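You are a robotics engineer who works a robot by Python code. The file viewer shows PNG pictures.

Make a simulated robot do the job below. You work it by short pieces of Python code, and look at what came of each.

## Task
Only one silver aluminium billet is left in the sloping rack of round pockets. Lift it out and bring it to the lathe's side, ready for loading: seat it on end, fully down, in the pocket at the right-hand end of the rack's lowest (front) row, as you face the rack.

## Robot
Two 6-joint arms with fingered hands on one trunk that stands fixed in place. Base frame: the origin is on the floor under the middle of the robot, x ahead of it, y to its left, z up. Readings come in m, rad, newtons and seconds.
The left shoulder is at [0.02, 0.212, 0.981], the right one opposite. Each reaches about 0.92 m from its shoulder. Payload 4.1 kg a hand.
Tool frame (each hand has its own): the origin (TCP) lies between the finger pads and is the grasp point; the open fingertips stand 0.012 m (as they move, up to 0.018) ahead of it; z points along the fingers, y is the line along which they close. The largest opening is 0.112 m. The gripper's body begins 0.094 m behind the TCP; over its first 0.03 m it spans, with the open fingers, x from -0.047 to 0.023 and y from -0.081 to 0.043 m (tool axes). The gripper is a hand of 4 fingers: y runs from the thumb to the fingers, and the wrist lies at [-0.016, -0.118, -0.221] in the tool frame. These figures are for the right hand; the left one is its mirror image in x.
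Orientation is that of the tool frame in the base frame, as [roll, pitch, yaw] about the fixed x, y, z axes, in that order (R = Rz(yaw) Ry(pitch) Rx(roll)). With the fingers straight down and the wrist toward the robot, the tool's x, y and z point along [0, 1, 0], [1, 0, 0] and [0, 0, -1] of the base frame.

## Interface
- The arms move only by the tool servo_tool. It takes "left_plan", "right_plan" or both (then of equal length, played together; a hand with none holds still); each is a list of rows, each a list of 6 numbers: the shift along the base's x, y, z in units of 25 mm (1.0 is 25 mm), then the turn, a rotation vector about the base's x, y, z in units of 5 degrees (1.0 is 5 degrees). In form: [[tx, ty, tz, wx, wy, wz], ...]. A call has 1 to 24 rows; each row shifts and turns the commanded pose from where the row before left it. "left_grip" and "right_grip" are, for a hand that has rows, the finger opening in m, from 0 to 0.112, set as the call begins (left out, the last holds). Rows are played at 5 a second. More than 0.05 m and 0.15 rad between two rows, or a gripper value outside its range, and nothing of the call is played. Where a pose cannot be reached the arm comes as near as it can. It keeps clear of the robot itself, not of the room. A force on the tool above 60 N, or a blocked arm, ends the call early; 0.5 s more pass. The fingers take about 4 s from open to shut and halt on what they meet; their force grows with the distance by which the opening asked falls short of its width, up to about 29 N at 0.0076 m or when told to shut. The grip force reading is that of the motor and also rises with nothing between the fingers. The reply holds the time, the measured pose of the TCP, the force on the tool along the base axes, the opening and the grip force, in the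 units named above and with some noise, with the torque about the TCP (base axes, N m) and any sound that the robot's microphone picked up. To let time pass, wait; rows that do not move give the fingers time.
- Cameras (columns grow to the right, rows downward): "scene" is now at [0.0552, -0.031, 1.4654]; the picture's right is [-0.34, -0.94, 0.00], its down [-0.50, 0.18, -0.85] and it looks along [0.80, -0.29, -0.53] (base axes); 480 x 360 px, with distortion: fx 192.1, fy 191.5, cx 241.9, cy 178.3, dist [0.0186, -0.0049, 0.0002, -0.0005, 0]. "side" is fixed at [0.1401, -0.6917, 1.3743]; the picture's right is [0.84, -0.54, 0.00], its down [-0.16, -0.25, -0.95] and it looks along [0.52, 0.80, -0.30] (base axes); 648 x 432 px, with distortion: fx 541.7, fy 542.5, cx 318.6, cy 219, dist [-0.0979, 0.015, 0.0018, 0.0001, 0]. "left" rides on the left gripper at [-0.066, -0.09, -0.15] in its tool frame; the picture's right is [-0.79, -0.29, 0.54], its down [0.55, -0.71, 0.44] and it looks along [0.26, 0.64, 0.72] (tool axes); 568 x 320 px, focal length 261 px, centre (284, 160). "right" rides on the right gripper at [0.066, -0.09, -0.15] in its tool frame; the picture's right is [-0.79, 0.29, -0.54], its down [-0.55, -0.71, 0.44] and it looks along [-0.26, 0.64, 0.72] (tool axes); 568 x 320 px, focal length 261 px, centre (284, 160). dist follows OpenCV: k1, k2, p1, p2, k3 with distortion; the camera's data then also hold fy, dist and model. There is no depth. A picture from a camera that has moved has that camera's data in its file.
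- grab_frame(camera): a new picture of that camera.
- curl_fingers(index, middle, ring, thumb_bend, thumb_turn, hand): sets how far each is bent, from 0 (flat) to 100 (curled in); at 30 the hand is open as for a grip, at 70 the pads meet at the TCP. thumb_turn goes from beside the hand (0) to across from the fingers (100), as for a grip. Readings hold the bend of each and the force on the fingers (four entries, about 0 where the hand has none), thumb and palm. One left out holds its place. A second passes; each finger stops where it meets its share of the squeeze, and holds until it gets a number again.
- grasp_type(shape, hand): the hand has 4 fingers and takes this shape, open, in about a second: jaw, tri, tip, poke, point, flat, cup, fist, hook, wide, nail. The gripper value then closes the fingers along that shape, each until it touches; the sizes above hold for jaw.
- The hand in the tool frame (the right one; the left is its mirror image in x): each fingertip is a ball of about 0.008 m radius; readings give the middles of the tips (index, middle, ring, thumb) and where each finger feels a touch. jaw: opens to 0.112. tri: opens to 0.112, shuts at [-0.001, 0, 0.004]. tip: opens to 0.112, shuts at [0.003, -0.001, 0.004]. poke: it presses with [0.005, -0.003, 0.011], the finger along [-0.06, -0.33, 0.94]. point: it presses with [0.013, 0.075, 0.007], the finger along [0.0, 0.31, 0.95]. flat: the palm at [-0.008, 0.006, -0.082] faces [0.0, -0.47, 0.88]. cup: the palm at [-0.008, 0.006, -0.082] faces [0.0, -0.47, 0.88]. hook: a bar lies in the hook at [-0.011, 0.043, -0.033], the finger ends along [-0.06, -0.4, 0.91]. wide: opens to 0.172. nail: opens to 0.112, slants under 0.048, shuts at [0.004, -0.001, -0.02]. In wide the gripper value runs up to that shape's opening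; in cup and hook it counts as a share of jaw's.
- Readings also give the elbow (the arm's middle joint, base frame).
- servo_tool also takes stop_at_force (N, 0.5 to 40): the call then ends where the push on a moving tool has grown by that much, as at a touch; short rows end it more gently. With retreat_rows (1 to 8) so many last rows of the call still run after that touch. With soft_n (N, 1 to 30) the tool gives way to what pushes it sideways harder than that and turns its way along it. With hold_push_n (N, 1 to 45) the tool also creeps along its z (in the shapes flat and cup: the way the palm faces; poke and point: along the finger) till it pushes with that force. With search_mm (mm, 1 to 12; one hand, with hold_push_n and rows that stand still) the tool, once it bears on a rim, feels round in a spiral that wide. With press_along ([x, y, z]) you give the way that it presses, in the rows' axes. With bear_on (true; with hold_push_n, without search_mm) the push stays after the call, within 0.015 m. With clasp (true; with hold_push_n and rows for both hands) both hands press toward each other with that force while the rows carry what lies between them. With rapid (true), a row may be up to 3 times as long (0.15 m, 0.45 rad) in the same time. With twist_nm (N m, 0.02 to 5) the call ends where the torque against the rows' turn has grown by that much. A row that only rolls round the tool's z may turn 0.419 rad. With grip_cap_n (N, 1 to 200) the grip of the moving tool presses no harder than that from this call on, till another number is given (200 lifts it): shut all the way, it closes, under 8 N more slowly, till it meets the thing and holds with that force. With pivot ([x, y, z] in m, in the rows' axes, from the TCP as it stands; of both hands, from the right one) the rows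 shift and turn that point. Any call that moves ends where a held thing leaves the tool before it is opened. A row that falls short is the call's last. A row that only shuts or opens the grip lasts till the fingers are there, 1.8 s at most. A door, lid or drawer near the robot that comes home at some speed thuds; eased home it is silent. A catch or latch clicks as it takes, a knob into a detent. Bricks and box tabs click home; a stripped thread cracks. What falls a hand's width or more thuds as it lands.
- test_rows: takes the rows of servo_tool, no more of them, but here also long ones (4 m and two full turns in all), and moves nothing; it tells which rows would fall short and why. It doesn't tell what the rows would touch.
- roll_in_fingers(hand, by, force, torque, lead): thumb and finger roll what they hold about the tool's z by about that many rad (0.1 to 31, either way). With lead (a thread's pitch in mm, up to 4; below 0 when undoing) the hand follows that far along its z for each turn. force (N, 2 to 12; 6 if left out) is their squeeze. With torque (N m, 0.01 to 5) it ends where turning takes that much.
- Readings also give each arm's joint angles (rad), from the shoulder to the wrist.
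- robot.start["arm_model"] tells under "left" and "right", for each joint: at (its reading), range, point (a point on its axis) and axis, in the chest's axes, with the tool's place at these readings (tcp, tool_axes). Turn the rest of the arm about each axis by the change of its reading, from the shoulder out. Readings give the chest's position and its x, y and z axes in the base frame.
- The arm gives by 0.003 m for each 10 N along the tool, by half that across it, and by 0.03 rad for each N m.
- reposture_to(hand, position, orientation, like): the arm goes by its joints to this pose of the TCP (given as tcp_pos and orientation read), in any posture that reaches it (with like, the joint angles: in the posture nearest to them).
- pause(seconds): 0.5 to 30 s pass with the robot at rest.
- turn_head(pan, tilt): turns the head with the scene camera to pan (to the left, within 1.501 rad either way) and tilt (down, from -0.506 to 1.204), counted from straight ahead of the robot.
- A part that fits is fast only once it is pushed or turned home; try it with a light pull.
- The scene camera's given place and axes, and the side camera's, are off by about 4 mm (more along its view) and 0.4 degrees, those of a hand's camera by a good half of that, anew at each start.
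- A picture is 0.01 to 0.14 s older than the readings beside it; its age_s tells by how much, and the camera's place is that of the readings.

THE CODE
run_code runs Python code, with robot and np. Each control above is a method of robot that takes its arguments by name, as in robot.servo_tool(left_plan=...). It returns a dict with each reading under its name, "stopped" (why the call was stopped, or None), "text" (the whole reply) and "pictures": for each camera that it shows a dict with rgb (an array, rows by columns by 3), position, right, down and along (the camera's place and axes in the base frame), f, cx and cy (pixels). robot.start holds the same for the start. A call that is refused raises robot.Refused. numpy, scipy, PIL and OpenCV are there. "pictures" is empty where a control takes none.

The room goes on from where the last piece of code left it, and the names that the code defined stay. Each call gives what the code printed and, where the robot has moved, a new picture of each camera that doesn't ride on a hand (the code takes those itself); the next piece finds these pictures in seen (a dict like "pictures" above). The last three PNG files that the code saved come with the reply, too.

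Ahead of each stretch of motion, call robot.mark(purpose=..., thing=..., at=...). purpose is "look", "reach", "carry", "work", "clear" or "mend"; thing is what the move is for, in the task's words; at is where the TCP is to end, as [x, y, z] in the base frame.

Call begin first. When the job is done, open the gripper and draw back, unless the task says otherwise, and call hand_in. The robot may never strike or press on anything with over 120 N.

Request:
begin()

```text
The code runs in /workdir/runs/start0.
t: 0.0
left_tcp_pos: [0.39, 0.0471, 1.198]
left_orientation: [-3.141, 0.001, 1.321]
left_ft_force: [-0.2, 0.1, -0.6]
left_ft_torque: [0.02, -0.01, 0.02]
left_finger_gap: 0.1117
left_grasp_force: 0.1
left_shape: jaw
left_bend: [30.0, 30.0, 30.0, 30.0, 97.0]
left_finger forces: [0.0, 0.1, 0.0, 0.1, 0.0, 0.0]
left_fingertips: [[-0.0119, 0.0634, 0.0034], [0.0111, 0.0636, 0.0041], [0.0338, 0.0644, 0.0004], [0.0002, -0.0641, 0.0018]]
left_joint angles: [-0.929, 0.106, 0.0, 1.707, -0.649, 1.131, 0.791]
left_elbow: [0.0651, 0.2804, 1.3437]
right_tcp_pos: [0.3351, -0.2062, 1.2676]
right_orientation: [-3.141, -0.001, 1.32]
right_ft_force: [0.0, 0.2, 0.6]
right_ft_torque: [0.03, 0.01, 0.01]
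right_finger_gap: 0.1118
right_grasp_force: 0.1
right_shape: jaw
right_bend: [30.0, 30.0, 30.0, 30.0, 97.0]
right_finger forces: [0.0, 0.0, 0.0, 0.1, 0.1, 0.0]
right_fingertips: [[0.0122, 0.0626, 0.0041], [-0.0109, 0.0639, 0.0037], [-0.0336, 0.0638, -0.0004], [0.0003, -0.0635, 0.0012]]
right_joint angles: [-0.937, -0.108, 0.0, 1.623, -0.796, 1.597, 1.037]
right_elbow: [0.019, -0.3432, 1.3302]
chest position: [0.0012, 0.0002, 0.9802]
chest axes: [[1.0, 0.0, 0.0], [0.0, 1.0, 0.0], [0.0, 0.0, 1.0]]
head pan, tilt: [-0.349, 0.559]
at 0 s; pictures: scene, side
```

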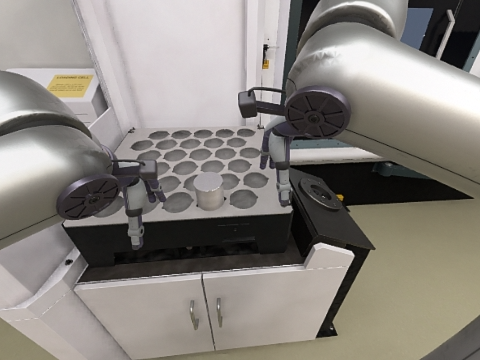

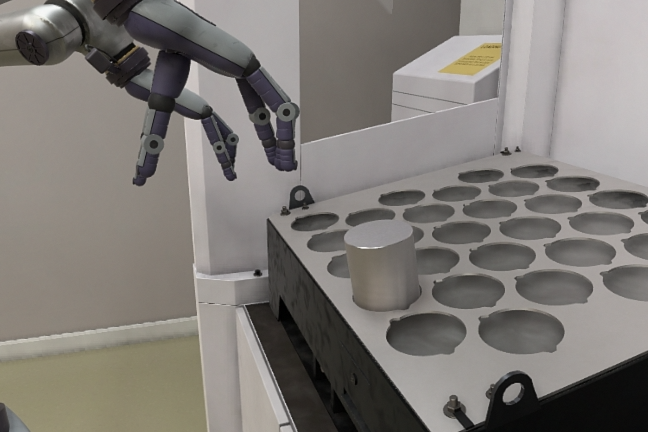

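```python
import cv2, json
from PIL import Image
print(robot.start.keys())
P={}
for c in ['scene','side','left','right']:
    r=robot.grab_frame(camera=c)
    p=r['pictures'][c]
    P[c]=p
    print(c,{k:v for k,v in p.items() if k!='rgb'}, p['rgb'].shape)
def save(img,name,scale=1,crop=None):
    if crop is not None:
        x0,y0,x1,y1=crop; img=img[y0:y1,x0:x1]
    im=cv2.resize(np.ascontiguousarray(img),None,fx=scale,fy=scale,interpolation=cv2.INTER_CUBIC)
    Image.fromarray(im).save(name)
save(P['scene']['rgb'],'scene.png',5,(50,100,330,280))
save(P['left']['rgb'],'left.png',2)
save(P['right']['rgb'],'right.png',2)
print(robot.start['arm_model'])
```

```text
dict_keys(['stopped', 'text', 't', 'left_tcp_pos', 'left_orientation', 'left_ft_force', 'left_ft_torque', 'left_finger_gap', 'left_grasp_force', 'left_shape', 'left_bend', 'left_finger forces', 'left_fingertips', 'left_joint angles', 'left_elbow', 'right_tcp_pos', 'right_orientation', 'right_ft_force', 'right_ft_torque', 'right_finger_gap', 'right_grasp_force', 'right_shape', 'right_bend', 'right_finger forces', 'right_fingertips', 'right_joint angles', 'right_elbow', 'chest position', 'chest axes', 'head pan, tilt', 'pictures', 'arm_model'])
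scene {'position': array([ 0.0552, -0.031 ,  1.4654]), 'right': array([-0.3418, -0.9398,  0.    ]), 'down': array([-0.4986,  0.1814, -0.8476]), 'along': array([ 0.7966, -0.2898, -0.5306]), 'f': 192.1, 'cx': 241.9, 'cy': 178.3, 'fy': 191.5, 'dist': array([ 0.0186, -0.0049,  0.0002, -0.0005,  0.    ]), 'model': 'radial', 'age_s': 0.015} (360, 480, 3)
side {'position': array([ 0.1401, -0.6917,  1.3743]), 'right': array([ 0.8414, -0.5404,  0.    ]), 'down': array([-0.1636, -0.2547, -0.9531]), 'along': array([ 0.515 ,  0.8019, -0.3027]), 'f': 541.7, 'cx': 318.6, 'cy': 219.0, 'fy': 542.5, 'dist': array([-0.0979,  0.015 ,  0.0018,  0.0001,  0.    ]), 'model': 'radial', 'age_s': 0.017} (432, 648, 3)
left {'position': array([0.287 , 0.0045, 1.3489]), 'right': array([-0.4746, -0.697 , -0.5375]), 'down': array([-0.5532,  0.7112, -0.4337]), 'along': array([ 0.6846,  0.0915, -0.7232]), 'f': 261.1, 'cx': 284.0, 'cy': 160.0, 'age_s': 0.019} (320, 568, 3)
right {'position': array([ 0.2649, -0.1186,  1.4161]), 'right': array([ 0.0817, -0.8382,  0.5391]), 'down': array([-0.8255, -0.36  , -0.4346]), 'along': array([ 0.5584, -0.4096, -0.7214]), 'f': 261.1, 'cx': 284.0, 'cy': 160.0, 'age_s': 0.019} (320, 568, 3)
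{'left': {'at': [-0.92782, 0.10577, 0.0, 1.70623, -0.64996, 1.1301, 0.79116], 'range': [[-2.25147, 2.25147], [-1.46608, 2.05949], [0.0, 0.0], [0.03491, 2.56563], [-2.86234, 2.86234], [-2.00713, 2.00713], [-3.00197, 3.00197]], 'point': [[0.02, 0.1566, -0.1514], [0.02, 0.2119, 0.0], [0.0271, 0.2411, 0.1075], [0.0652, 0.2808, 0.3648], [0.1227, 0.2134, 0.4041], [0.2792, 0.0923, 0.4389], [0.32, 0.0819, 0.383]], 'axis': [[0.0, 0.3429, 0.9394], [0.8004, 0.5632, -0.2056], [0.0, 0.0, 0.0], [0.8004, 0.5632, -0.2056], [-0.5822, 0.812, -0.0421], [0.7239, 0.5412, 0.428], [-0.5832, 0.1486, 0.7986]], 'slides': [False, False, False, False, False, False, False], 'tcp': [0.3897, 0.0471, 0.2176], 'tool_axes': [[0.2467, 0.9691, -0.0001], [0.9691, -0.2467, 0.0001], [0.0, -0.0001, -1.0]]}, 'right': {'at': [-0.93742, -0.10856, 0.0, 1.62385, -0.79639, 1.59767, 1.03603], 'range': [[-2.25147, 2.25147], [-1.46608, 2.05949], [0.0, 0.0], [0.03491, 2.56563], [-2.86234, 2.86234], [-2.00713, 2.00713], [-3.00197, 3.00197]], 'point': [[0.02, -0.1566, -0.1514], [0.02, -0.2119, 0.0], [0.0128, -0.2591, 0.1009], [0.0175, -0.3433, 0.3501], [0.0694, -0.2911, 0.4131], [0.216, -0.1919, 0.5082], [0.2569, -0.2023, 0.4523]], 'axis': [[0.0, 0.3429, -0.9394], [-0.8061, 0.5559, 0.2029], [0.0, 0.0, 0.0], [-0.8061, 0.5559, 0.2029], [0.5909, 0.737, 0.3281], [-0.5402, 0.6635, -0.5176], [0.5831, -0.1484, -0.7987]], 'slides': [False, False, False, False, False, False, False], 'tcp': [0.3346, -0.205, 0.2868], 'tool_axes': [[0.2467, 0.9691, 0.0001], [0.9691, -0.2467, -0.0001], [-0.0001, 0.0001, -1.0]]}}
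at 0 s; pictures: scene.png, left.png, right.png
```

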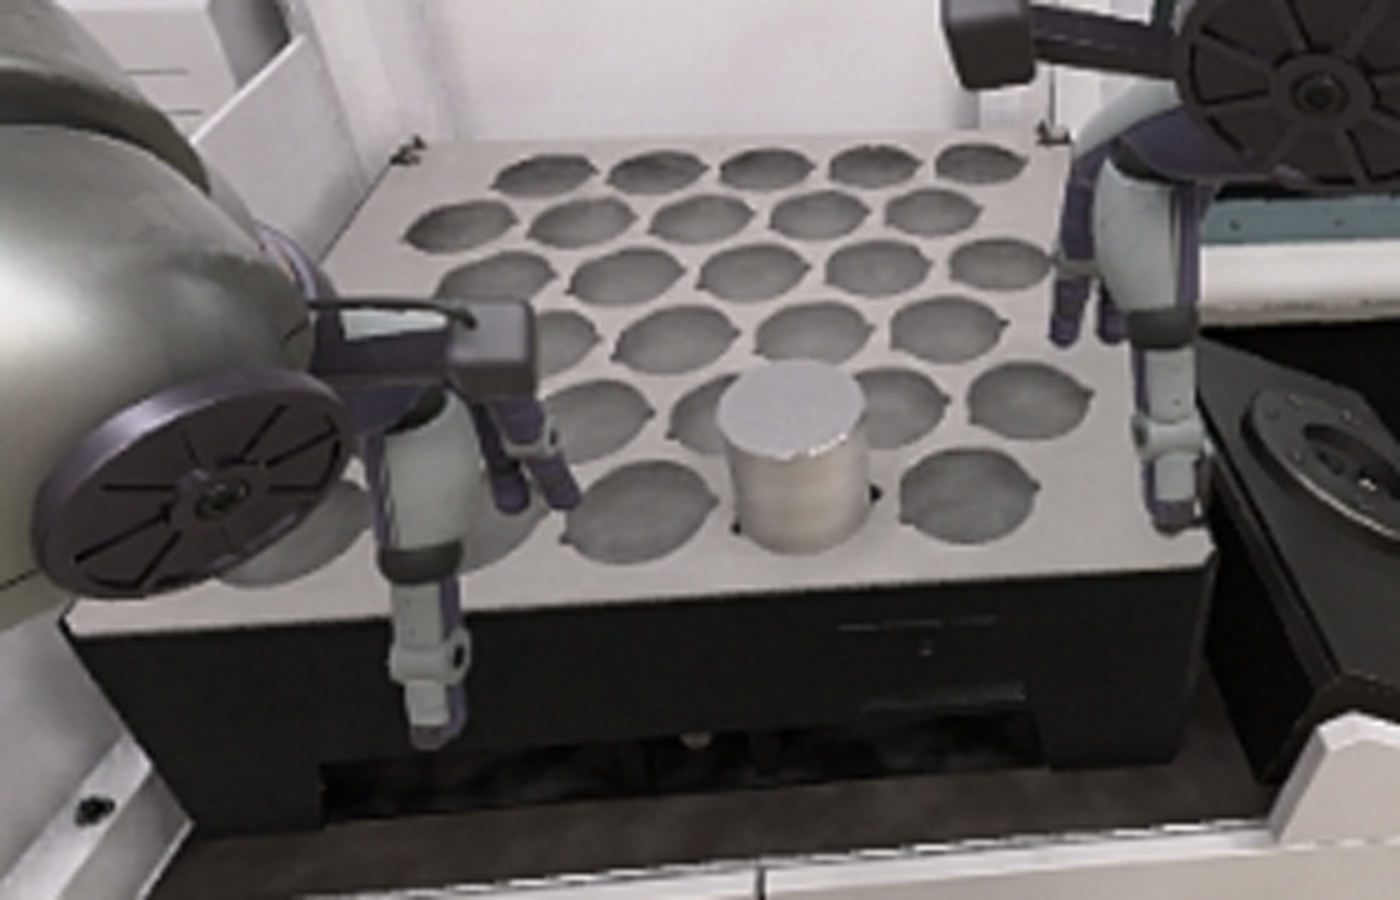

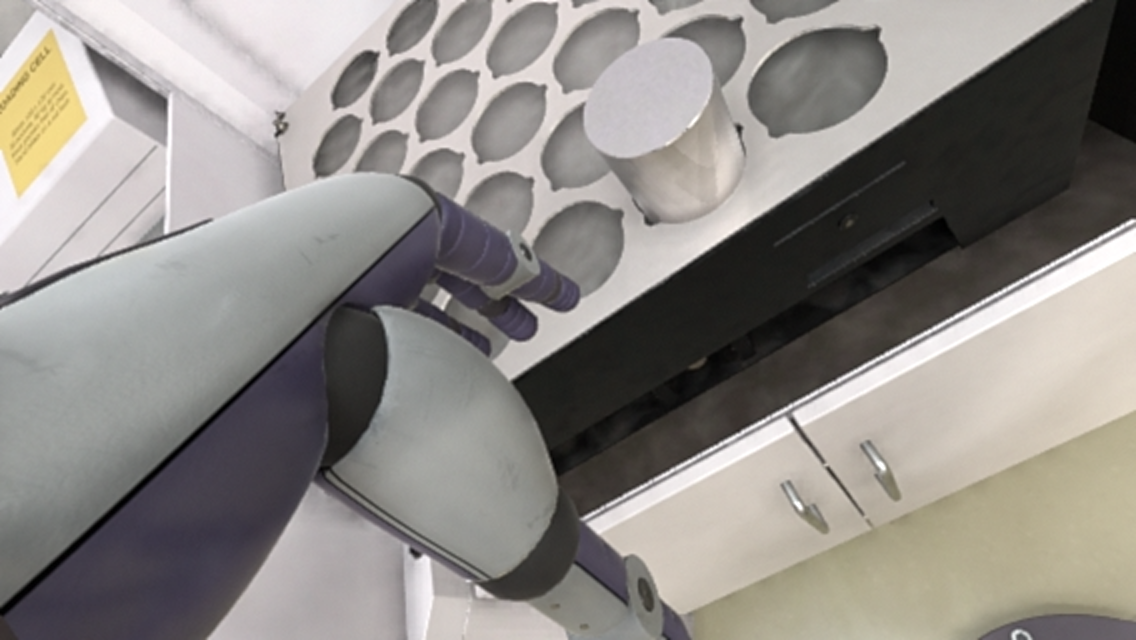

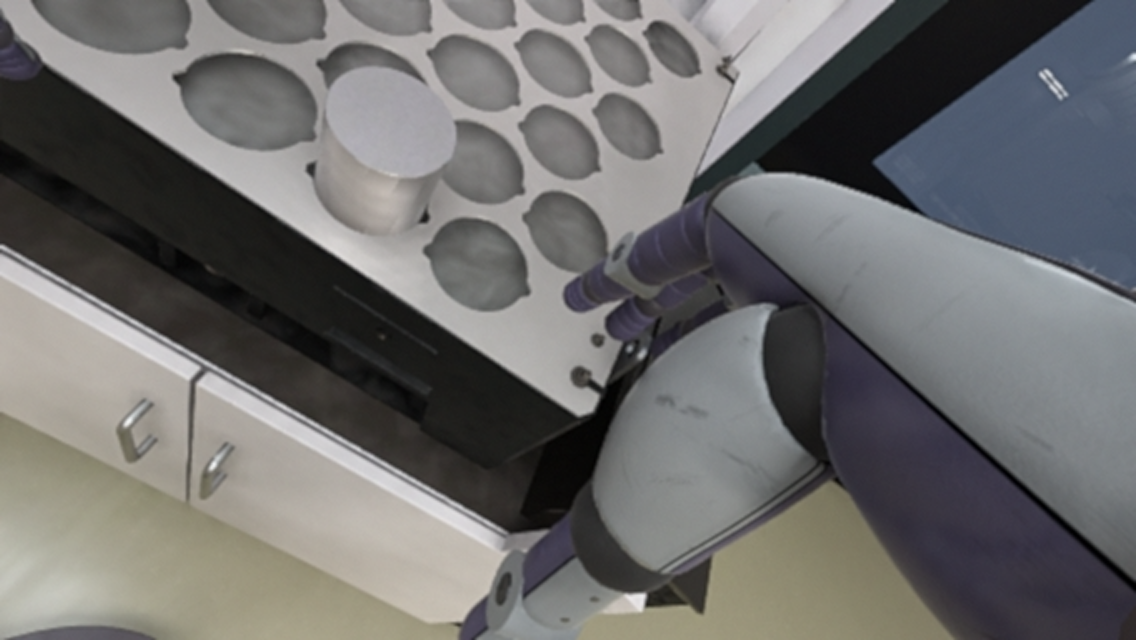

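```python
def avg(c,n=8):
    ims=[];ps=[]
    for i in range(n):
        p=robot.grab_frame(camera=c)['pictures'][c]
        ims.append(p['rgb'].astype(float));ps.append(p)
    q=dict(ps[-1]); q['rgb']=np.clip(np.mean(ims,0)+.5,0,255).astype(np.uint8); q['f32']=np.mean(ims,0)
    for k in ['position','right','down','along']:
        q[k]=np.mean([np.array(p[k]) for p in ps],0)
    return q
P={c:avg(c) for c in ['scene','side','left','right']}
save(P['side']['rgb'],'side.png',4,(260,140,648,432))
save(P['left']['rgb'],'left.png',6,(240,0,480,160))
save(P['right']['rgb'],'right.png',6,(70,0,330,190))
print(robot.grab_frame(camera='side').keys())
```

```text
dict_keys(['stopped', 'text', 'taken', 'pictures'])
at 0 s; pictures: side.png, left.png, right.png
```

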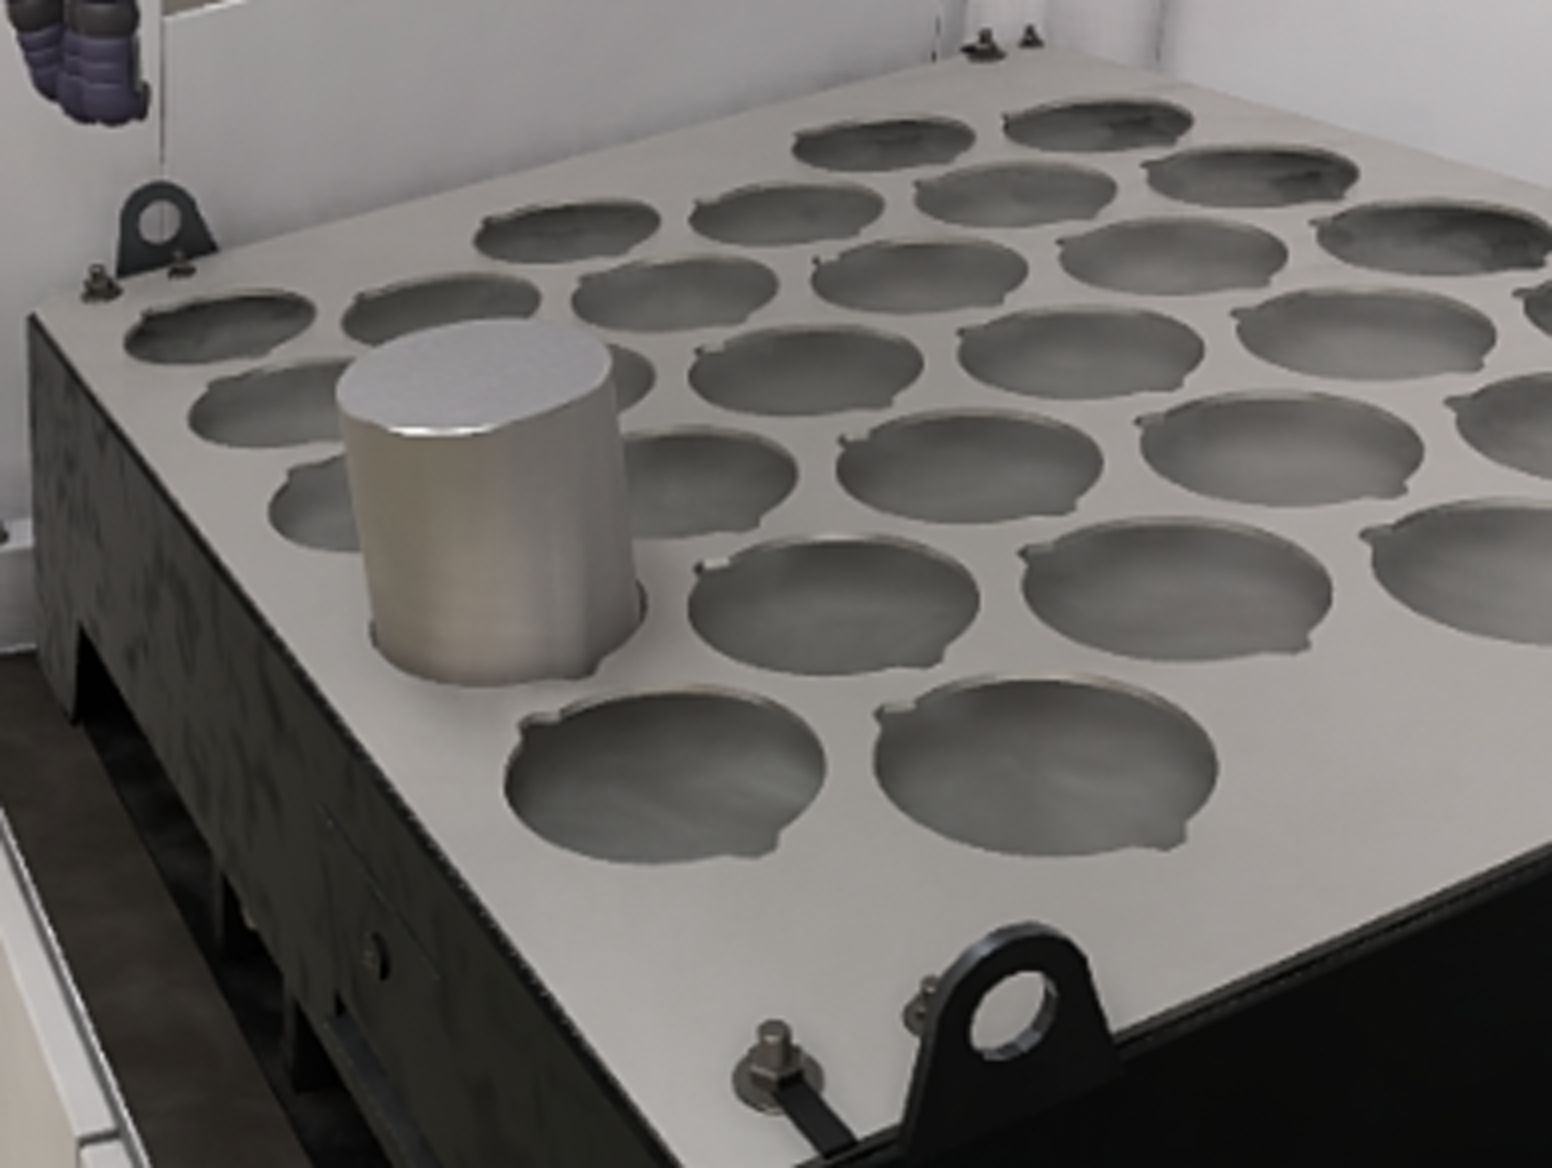

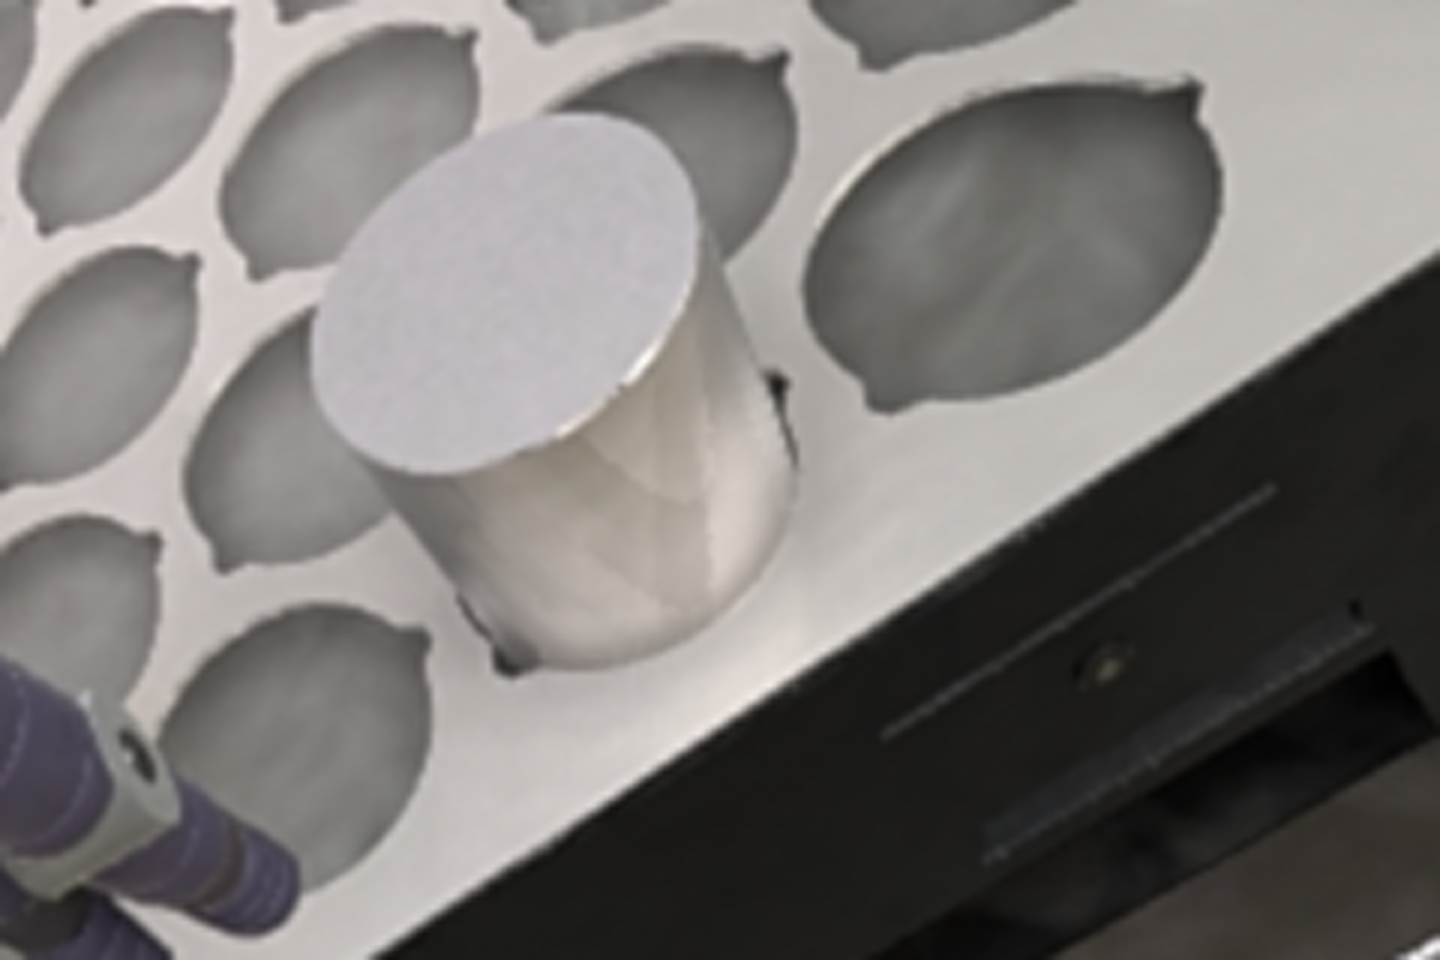

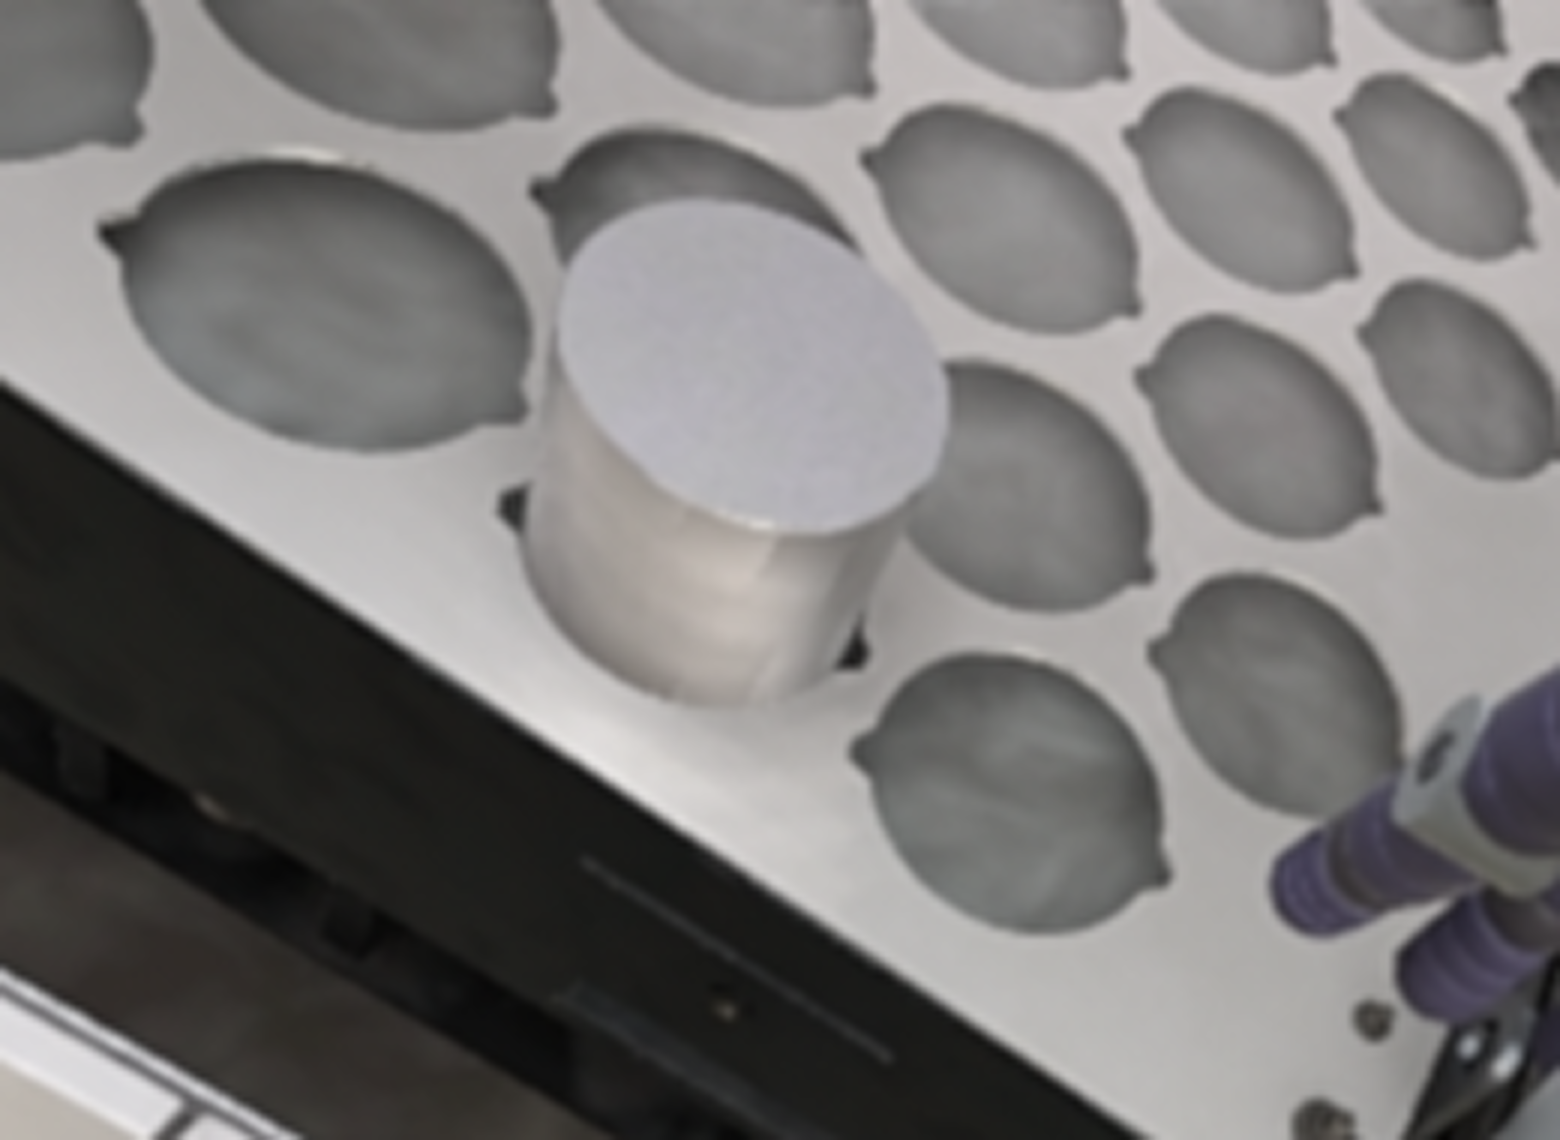

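```python
from scipy.spatial.transform import Rotation as Rot
from scipy.optimize import least_squares
from scipy.ndimage import map_coordinates
def camR(p):
    R=np.array([p['right'],p['down'],p['along']],float)
    u,s,vt=np.linalg.svd(R); return u@vt
def Kd(p):
    K=np.array([[p['f'],0,p['cx']],[0,p.get('fy',p['f']),p['cy']],[0,0,1.]])
    return K,np.array(p.get('dist',np.zeros(5)),float)
def proj(p,X,d=None):
    X=np.atleast_2d(X); R=camR(p); c=np.array(p['position'],float)
    if d is not None:
        c=c+R.T@d[:3]; R=Rot.from_rotvec(d[3:6]).as_matrix()@R
    Y=(X-c)@R.T; x=Y[:,0]/Y[:,2]; y=Y[:,1]/Y[:,2]
    K,D=Kd(p); r2=x*x+y*y; k=1+D[0]*r2+D[1]*r2**2+D[4]*r2**3
    xd=x*k+2*D[2]*x*y+D[3]*(r2+2*x*x); yd=y*k+D[2]*(r2+2*y*y)+2*D[3]*x*y
    return np.c_[K[0,0]*xd+K[0,2],K[1,1]*yd+K[1,2]]
def ray(p,uv):
    K,D=Kd(p); q=cv2.undistortPoints(np.array([[uv]],float),K,D)[0,0]
    v=camR(p).T@np.array([q[0],q[1],1]); return np.array(p['position'],float),v/np.linalg.norm(v)
def tri(obs,PP=None):
    PP=PP or P
    A=np.zeros((3,3));b=np.zeros(3)
    for c,uv in obs.items():
        o,v=ray(PP[c],uv);M=np.eye(3)-np.outer(v,v);A+=M;b+=M@o
    X=np.linalg.solve(A,b)
    return X,{c:np.round(proj(PP[c],X)[0]-uv,1) for c,uv in obs.items()}
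np.set_printoptions(precision=4,suppress=True,linewidth=160)
h04=tri({'scene':(243.6,199),'side':(426.2,333.2),'left':(408.7,40),'right':(239.2,131.7)});print(h04)
h02=tri({'scene':(178,202.2),'left':(288.3,125),'right':(124.2,50)});print(h02)
h14=tri({'scene':(255.4,180),'side':(521.2,331),'right':(283.7,115.5)});print(h14)
h24=tri({'scene':(50+946/5,100+329/5),'side':(260+1178/4,140+588/4),'right':(70+1260/6,425/6)});print(h24)
h50=tri({'scene':(50+543/5,100+175/5),'side':(260+1098/4,140+125/4),'left':(355/2,79/2)});print(h50)
top=tri({'scene':(50+792/5,100+408/5),'side':(260+474/4,140+374/4),'left':(240+505/6,292/6),'right':(70+752/6,365/6)});print(top)
```

```text
(array([ 0.5964, -0.2376,  1.0138]), {'scene': array([ 0.7, -0.9]), 'side': array([-2.5,  2.4]), 'left': array([-2.6,  0.3]), 'right': array([-0.1,  0.4])})
(array([ 0.6606, -0.0009,  1.0131]), {'scene': array([ 0.4, -0.5]), 'left': array([-0.7,  1. ]), 'right': array([0.1, 0.8])})
(array([ 0.6822, -0.3227,  1.03  ]), {'scene': array([ 0.6, -0.9]), 'side': array([-1.4,  2.4]), 'right': array([-1. , -0.8])})
(array([ 0.7967, -0.2895,  1.0481]), {'scene': array([ 0.4, -1.1]), 'side': array([-1.5,  3. ]), 'right': array([-0.8, -0.6])})
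(array([1.1972, 0.0459, 1.1047]), {'scene': array([ 0.5, -1.2]), 'side': array([-1.1,  2.4]), 'left': array([-0.6,  0.9])})
(array([ 0.6106, -0.1142,  1.113 ]), {'scene': array([ 0.6, -1.4]), 'side': array([-2.1,  2.7]), 'left': array([-1.9,  1. ]), 'right': array([0.2, 0.3])})
at 0 s; pictures: none, as the robot has not moved
```

```python
cams=['scene','side','left','right']
u0=h02[0]-h04[0]; px0=np.linalg.norm(u0)/2; u0/=np.linalg.norm(u0)   # to the left
v0=h24[0]-h04[0]; v0-=u0*(v0@u0); py0=np.linalg.norm(v0)/2; v0/=np.linalg.norm(v0) # up-slope
n0=np.cross(v0,u0); R0=np.c_[v0,u0,n0]; print(R0,px0,py0)
# params: O(3), rot(3), px, py, off, r
def frame(x): return x[:3], Rot.from_rotvec(x[3:6]).as_matrix()@R0
def hole(x,i,j):
    O,R=frame(x); return O+R@np.array([i*x[7],(4-j)*x[6]-(x[8] if i%2 else 0),0])
def circ(c,R,r,a): return c+r*(np.outer(np.cos(a),R[:,0])+np.outer(np.sin(a),R[:,1]))
x=np.r_[h04[0],0,0,0,px0,py0,px0/2,0.052]
D={c:np.zeros(6) for c in cams}
sig={'scene':np.r_[.004,.004,.006,[np.radians(.4)]*3],'side':np.r_[.004,.004,.006,[np.radians(.4)]*3],'left':np.r_[.0023,.0023,.0035,[np.radians(.25)]*3],'right':np.r_[.0023,.0023,.0035,[np.radians(.25)]*3]}
cobs=[((0,4),{'scene':(243.6,199),'side':(426.2,333.2),'left':(408.7,40),'right':(239.2,131.7)}),((0,2),{'scene':(178,202.2),'left':(288.3,125),'right':(124.2,50)}),((1,4),{'scene':(255.4,180),'side':(521.2,331),'right':(283.7,115.5)}),((2,4),{'scene':(50+946/5,100+329/5),'side':(260+1178/4,140+588/4),'right':(70+1260/6,425/6)}),((5,0),{'scene':(50+543/5,100+175/5),'side':(260+1098/4,140+125/4),'left':(355/2,79/2)}),((0,0),{'side':(260+220/4,140+326/4)}),((5,4),{'scene':(50+979/5,100+163/5),'right':(672/2,48/2)})]
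def unpack(z): return z[:10],{c:z[10+6*k:16+6*k] for k,c in enumerate(cams)}
def res0(z):
    x,D=unpack(z); r=[]
    for (i,j),o in cobs:
        for c,uv in o.items(): r+=list((proj(P[c],hole(x,i,j),D[c])[0]-(np.array(uv)-.4))/.7)
    for c in cams: r+=list(D[c]/sig[c])
    r.append((x[9]-.052)*1000)
    return np.array(r)
z=least_squares(res0,np.r_[x,np.zeros(24)]).x; x,D=unpack(z); print(x,D)
def overlay(p,curves,name,scale,crop,d=None):
    x0,y0,x1,y1=crop
    im=cv2.resize(np.ascontiguousarray(p['rgb'][y0:y1,x0:x1]),None,fx=scale,fy=scale,interpolation=cv2.INTER_CUBIC)
    for X,col in curves:
        uv=(proj(p,X,d)-[x0,y0]+.5)*scale-.5
        for q in uv:
            if np.all(np.abs(q)<1e4): cv2.circle(im,(int(round(q[0])),int(round(q[1]))),1,col,-1)
    Image.fromarray(im).save(name)
A=np.linspace(0,2*np.pi,72,endpoint=False)
cur=[(circ(hole(x,i,j),frame(x)[1],x[9],A),(255,0,0)) for i in range(6) for j in range(5)]
overlay(P['side'],cur,'side.png',4,(260,140,648,432),D['side'])
overlay(P['right'],cur,'right.png',4,(0,0,380,220),D['right'])
```

```text
[[ 0.9522  0.2621 -0.157 ]
 [-0.2581  0.965   0.0454]
 [ 0.1634 -0.0027  0.9865]] 0.12260104295455233 0.10487736124070315
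[ 0.5963 -0.238   1.0149  0.0035 -0.0146  0.0038  0.1226  0.1026  0.0614  0.052 ] {'scene': array([ 0.0019, -0.0007, -0.0032, -0.0027, -0.0038, -0.0018]), 'side': array([-0.0018,  0.0019,  0.0027,  0.002 ,  0.0002, -0.0006]), 'left': array([-0.0011, -0.    ,  0.0014,  0.0008,  0.001 ,  0.0026]), 'right': array([0.0007, 0.0003, 0.0005, 0.0009, 0.0002, 0.0003])}
at 0 s; pictures: side.png, right.png
```

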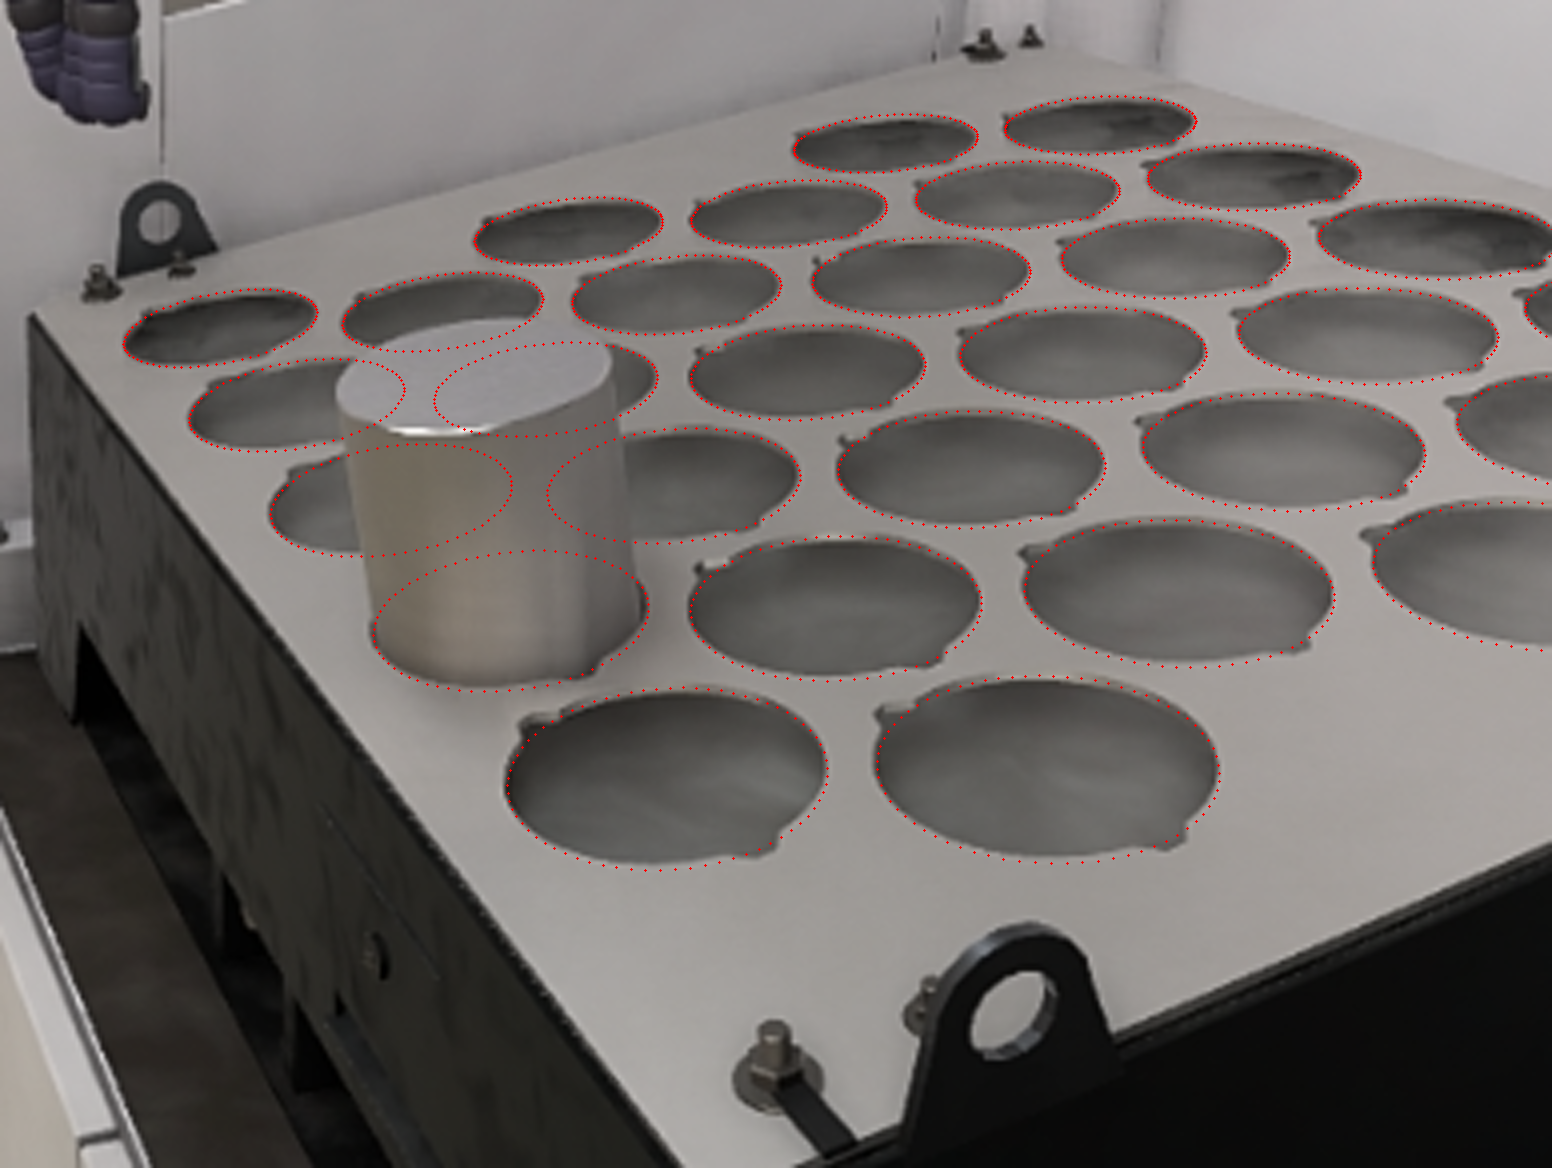

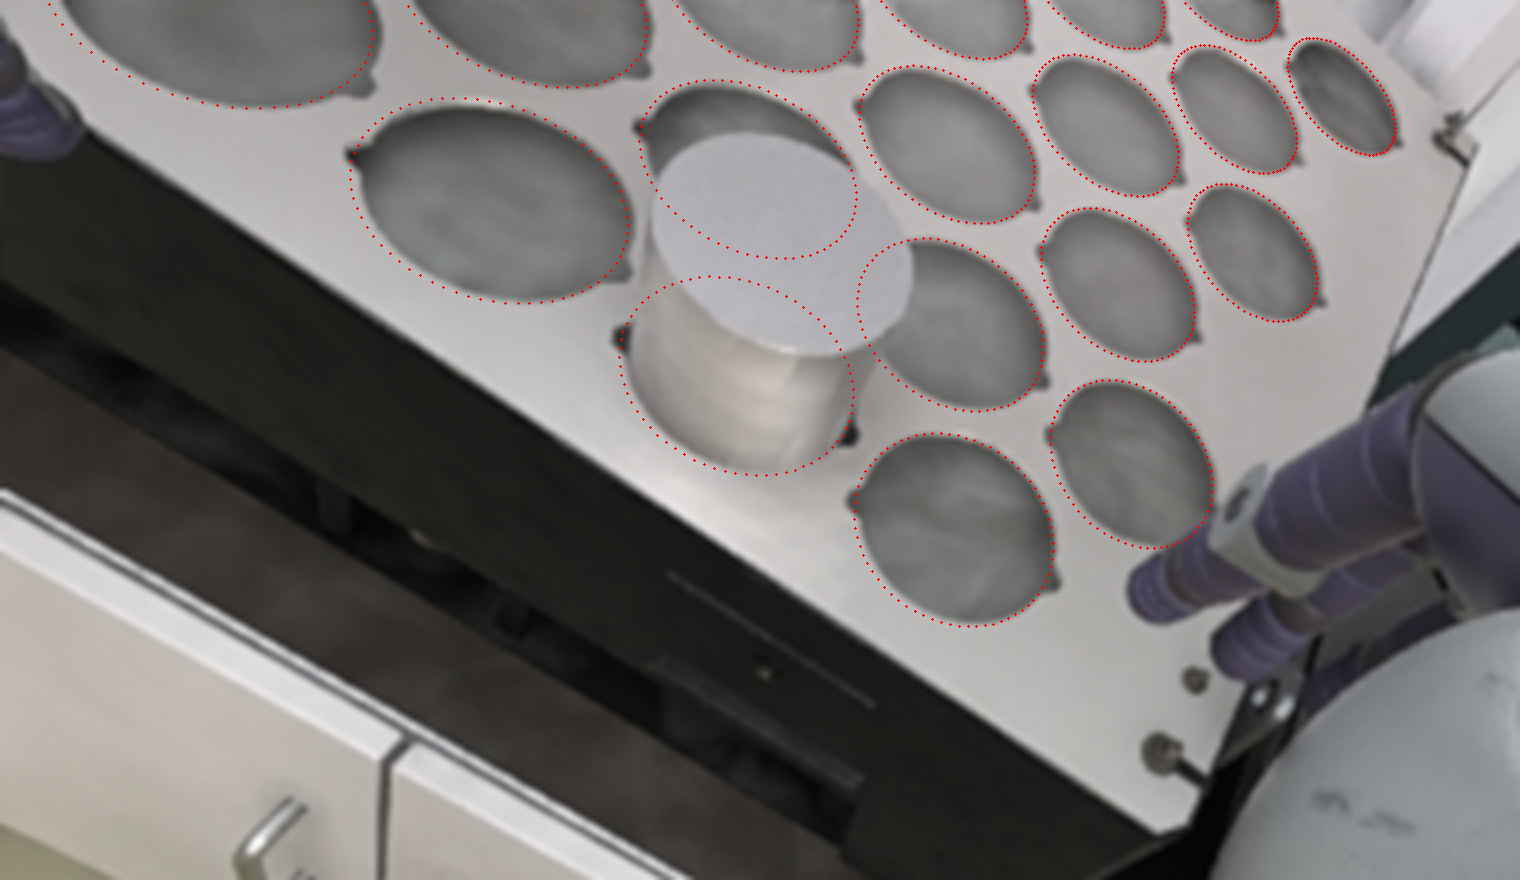

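```python
def gray(p):
    return (p['f32'] if 'f32' in p else p['rgb'].astype(float)).mean(2)
def edge_search(G,uv,nrm,half=2.5,sign=1,minc=6):
    s=np.arange(-half,half+.01,.1); out=[]
    for q,n in zip(uv,nrm):
        pts=q+np.outer(s,n)
        if pts.min()<1 or pts[:,0].max()>G.shape[1]-2 or pts[:,1].max()>G.shape[0]-2: out.append(None);continue
        if G.ndim==2:
            v=map_coordinates(G,[pts[:,1],pts[:,0]],order=3,prefilter=False); g=np.gradient(v,s); g=g*sign if sign else np.abs(g)
        else:
            g=np.sqrt(sum(np.gradient(map_coordinates(G[...,k],[pts[:,1],pts[:,0]],order=3,prefilter=False),s)**2 for k in range(3))/3)
        k=np.argmax(g)
        out.append(q+s[k]*n if (g[k]>minc and 1<k<len(s)-2) else None)
    return out
def curve_n(p,c,R,r,a,d):
    uv=proj(p,circ(c,R,r,a),d); t=proj(p,circ(c,R,r,a+1e-3),d)-uv; n=np.c_[t[:,1],-t[:,0]]; n/=np.linalg.norm(n,axis=1)[:,None]
    cc=proj(p,c,d)[0]; n*=np.sign(((uv-cc)*n).sum(1))[:,None]; return uv,n
masks={}
polys={'scene':[[(0,60),(100,130),(160,155),(170,205),(150,260),(0,260)],[(192,170),(226,170),(226,212),(192,212)],[(258,110),(330,110),(330,215),(277,215),(275,172),(258,172)]],
'side':[[(341,216),(416,216),(424,313),(348,313)]],
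'left':[[(0,130),(170,80),(215,83),(270,114),(294,145),(290,165),(250,200),(0,320)],[(288,55),(305,28),(335,14),(358,25),(376,75),(360,110),(322,116),(292,75)]],
'right':[[(158,50),(170,31),(200,29),(231,55),(229,85),(212,116),(180,122),(154,95)],[(278,140),(350,85),(568,85),(568,320),(300,320)]]}
for c in cams:
    m=np.zeros(P[c]['rgb'].shape[:2],np.uint8)
    for pl in polys[c]: cv2.fillPoly(m,[np.array(pl,np.int32)],1)
    masks[c]=m
def collect(x,D):
    E=[];O,R=frame(x)
    for c in cams:
        G=gray(P[c])
        for i in range(6):
            for j in range(5):
                if (i,j)==(0,3): continue
                a=np.linspace(0,2*np.pi,48,endpoint=False)
                a=a[np.abs(np.sin(a-np.radians(-70)))>np.sin(np.radians(16))]
                h=hole(x,i,j)
                if (h-P[c]['position'])@P[c]['along']<.1: continue
                uv,n=curve_n(P[c],h,R,x[9],a,D[c])
                es=edge_search(G,uv,n)
                vd=R.T@(h-P[c]['position']); 
                ok=[k for k,e in enumerate(es) if e is not None and not masks[c][int(e[1]),int(e[0])]]
                if len(ok)>5:
                    aa=a[ok]; far=(np.cos(aa)*vd[0]+np.sin(aa)*vd[1])>-x[9]
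                    E.append((c,i,j,aa,np.array([es[k] for k in ok]),n[ok],far))
    return E
def res1(z,E):
    x,D=unpack(z); t=z[34:38]; bias=z[38:42]; O,R=frame(x); r=[]
    for c,i,j,a,e,n,far in E:
        k=cams.index(c)
        X=circ(hole(x,i,j),R,x[9],a)-np.outer(far*t[k],R[:,2])
        r.append((((proj(P[c],X,D[c])-e)*n).sum(1)+bias[k])/.5)
    for c in cams: r.append(D[c]/sig[c])
    r.append(bias/.2)
    return np.concatenate(r)
z=np.r_[z[:34],[.002]*4,np.zeros(4)]
for it in range(2):
    x,D=unpack(z);E=collect(x,D)
    s=least_squares(res1,z,args=(E,),loss='soft_l1',x_scale='jac'); z=s.x
x,D=unpack(z); print(x,z[34:],D,np.std(s.fun)*.5,len(s.fun)); O,R=frame(x); print(R, np.degrees(np.arccos(R[2,2])), np.arctan2(R[1,0],R[0,0]))
C=np.linalg.inv(s.jac.T@s.jac); print(np.sqrt(np.diag(C))[:10])
cur=[(circ(hole(x,i,j),frame(x)[1],x[9],A),(255,0,0)) for i in range(6) for j in range(5)]
overlay(P['side'],cur,'side.png',6,(320,200,580,380),D['side'])
overlay(P['left'],cur,'left.png',5,(150,0,460,180),D['left'])
```

```text
[ 0.5984 -0.2374  1.0173 -0.0012 -0.0134 -0.0005  0.1226  0.1023  0.0614  0.0526] [ 0.0048 -0.      0.0046  0.004   0.1243 -0.3435  0.1768 -0.105 ] {'scene': array([ 0.0012, -0.0016, -0.0067, -0.0011, -0.0047, -0.0019]), 'side': array([-0.0006,  0.0013,  0.006 ,  0.0017, -0.0021, -0.0011]), 'left': array([-0.0002,  0.0007,  0.0039, -0.0014, -0.0013,  0.0044]), 'right': array([ 0.0014,  0.0002, -0.0006, -0.0011,  0.0044, -0.0006])} 0.42978067655066055 2706
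[[ 0.9498  0.2626 -0.1702]
 [-0.2585  0.9649  0.0467]
 [ 0.1765 -0.0003  0.9843]] 10.164636983699719 -0.2656974463023598
[0.0039 0.003  0.0043 0.0031 0.0029 0.0029 0.0013 0.0011 0.0007 0.0006]
at 0 s; pictures: side.png, left.png
```

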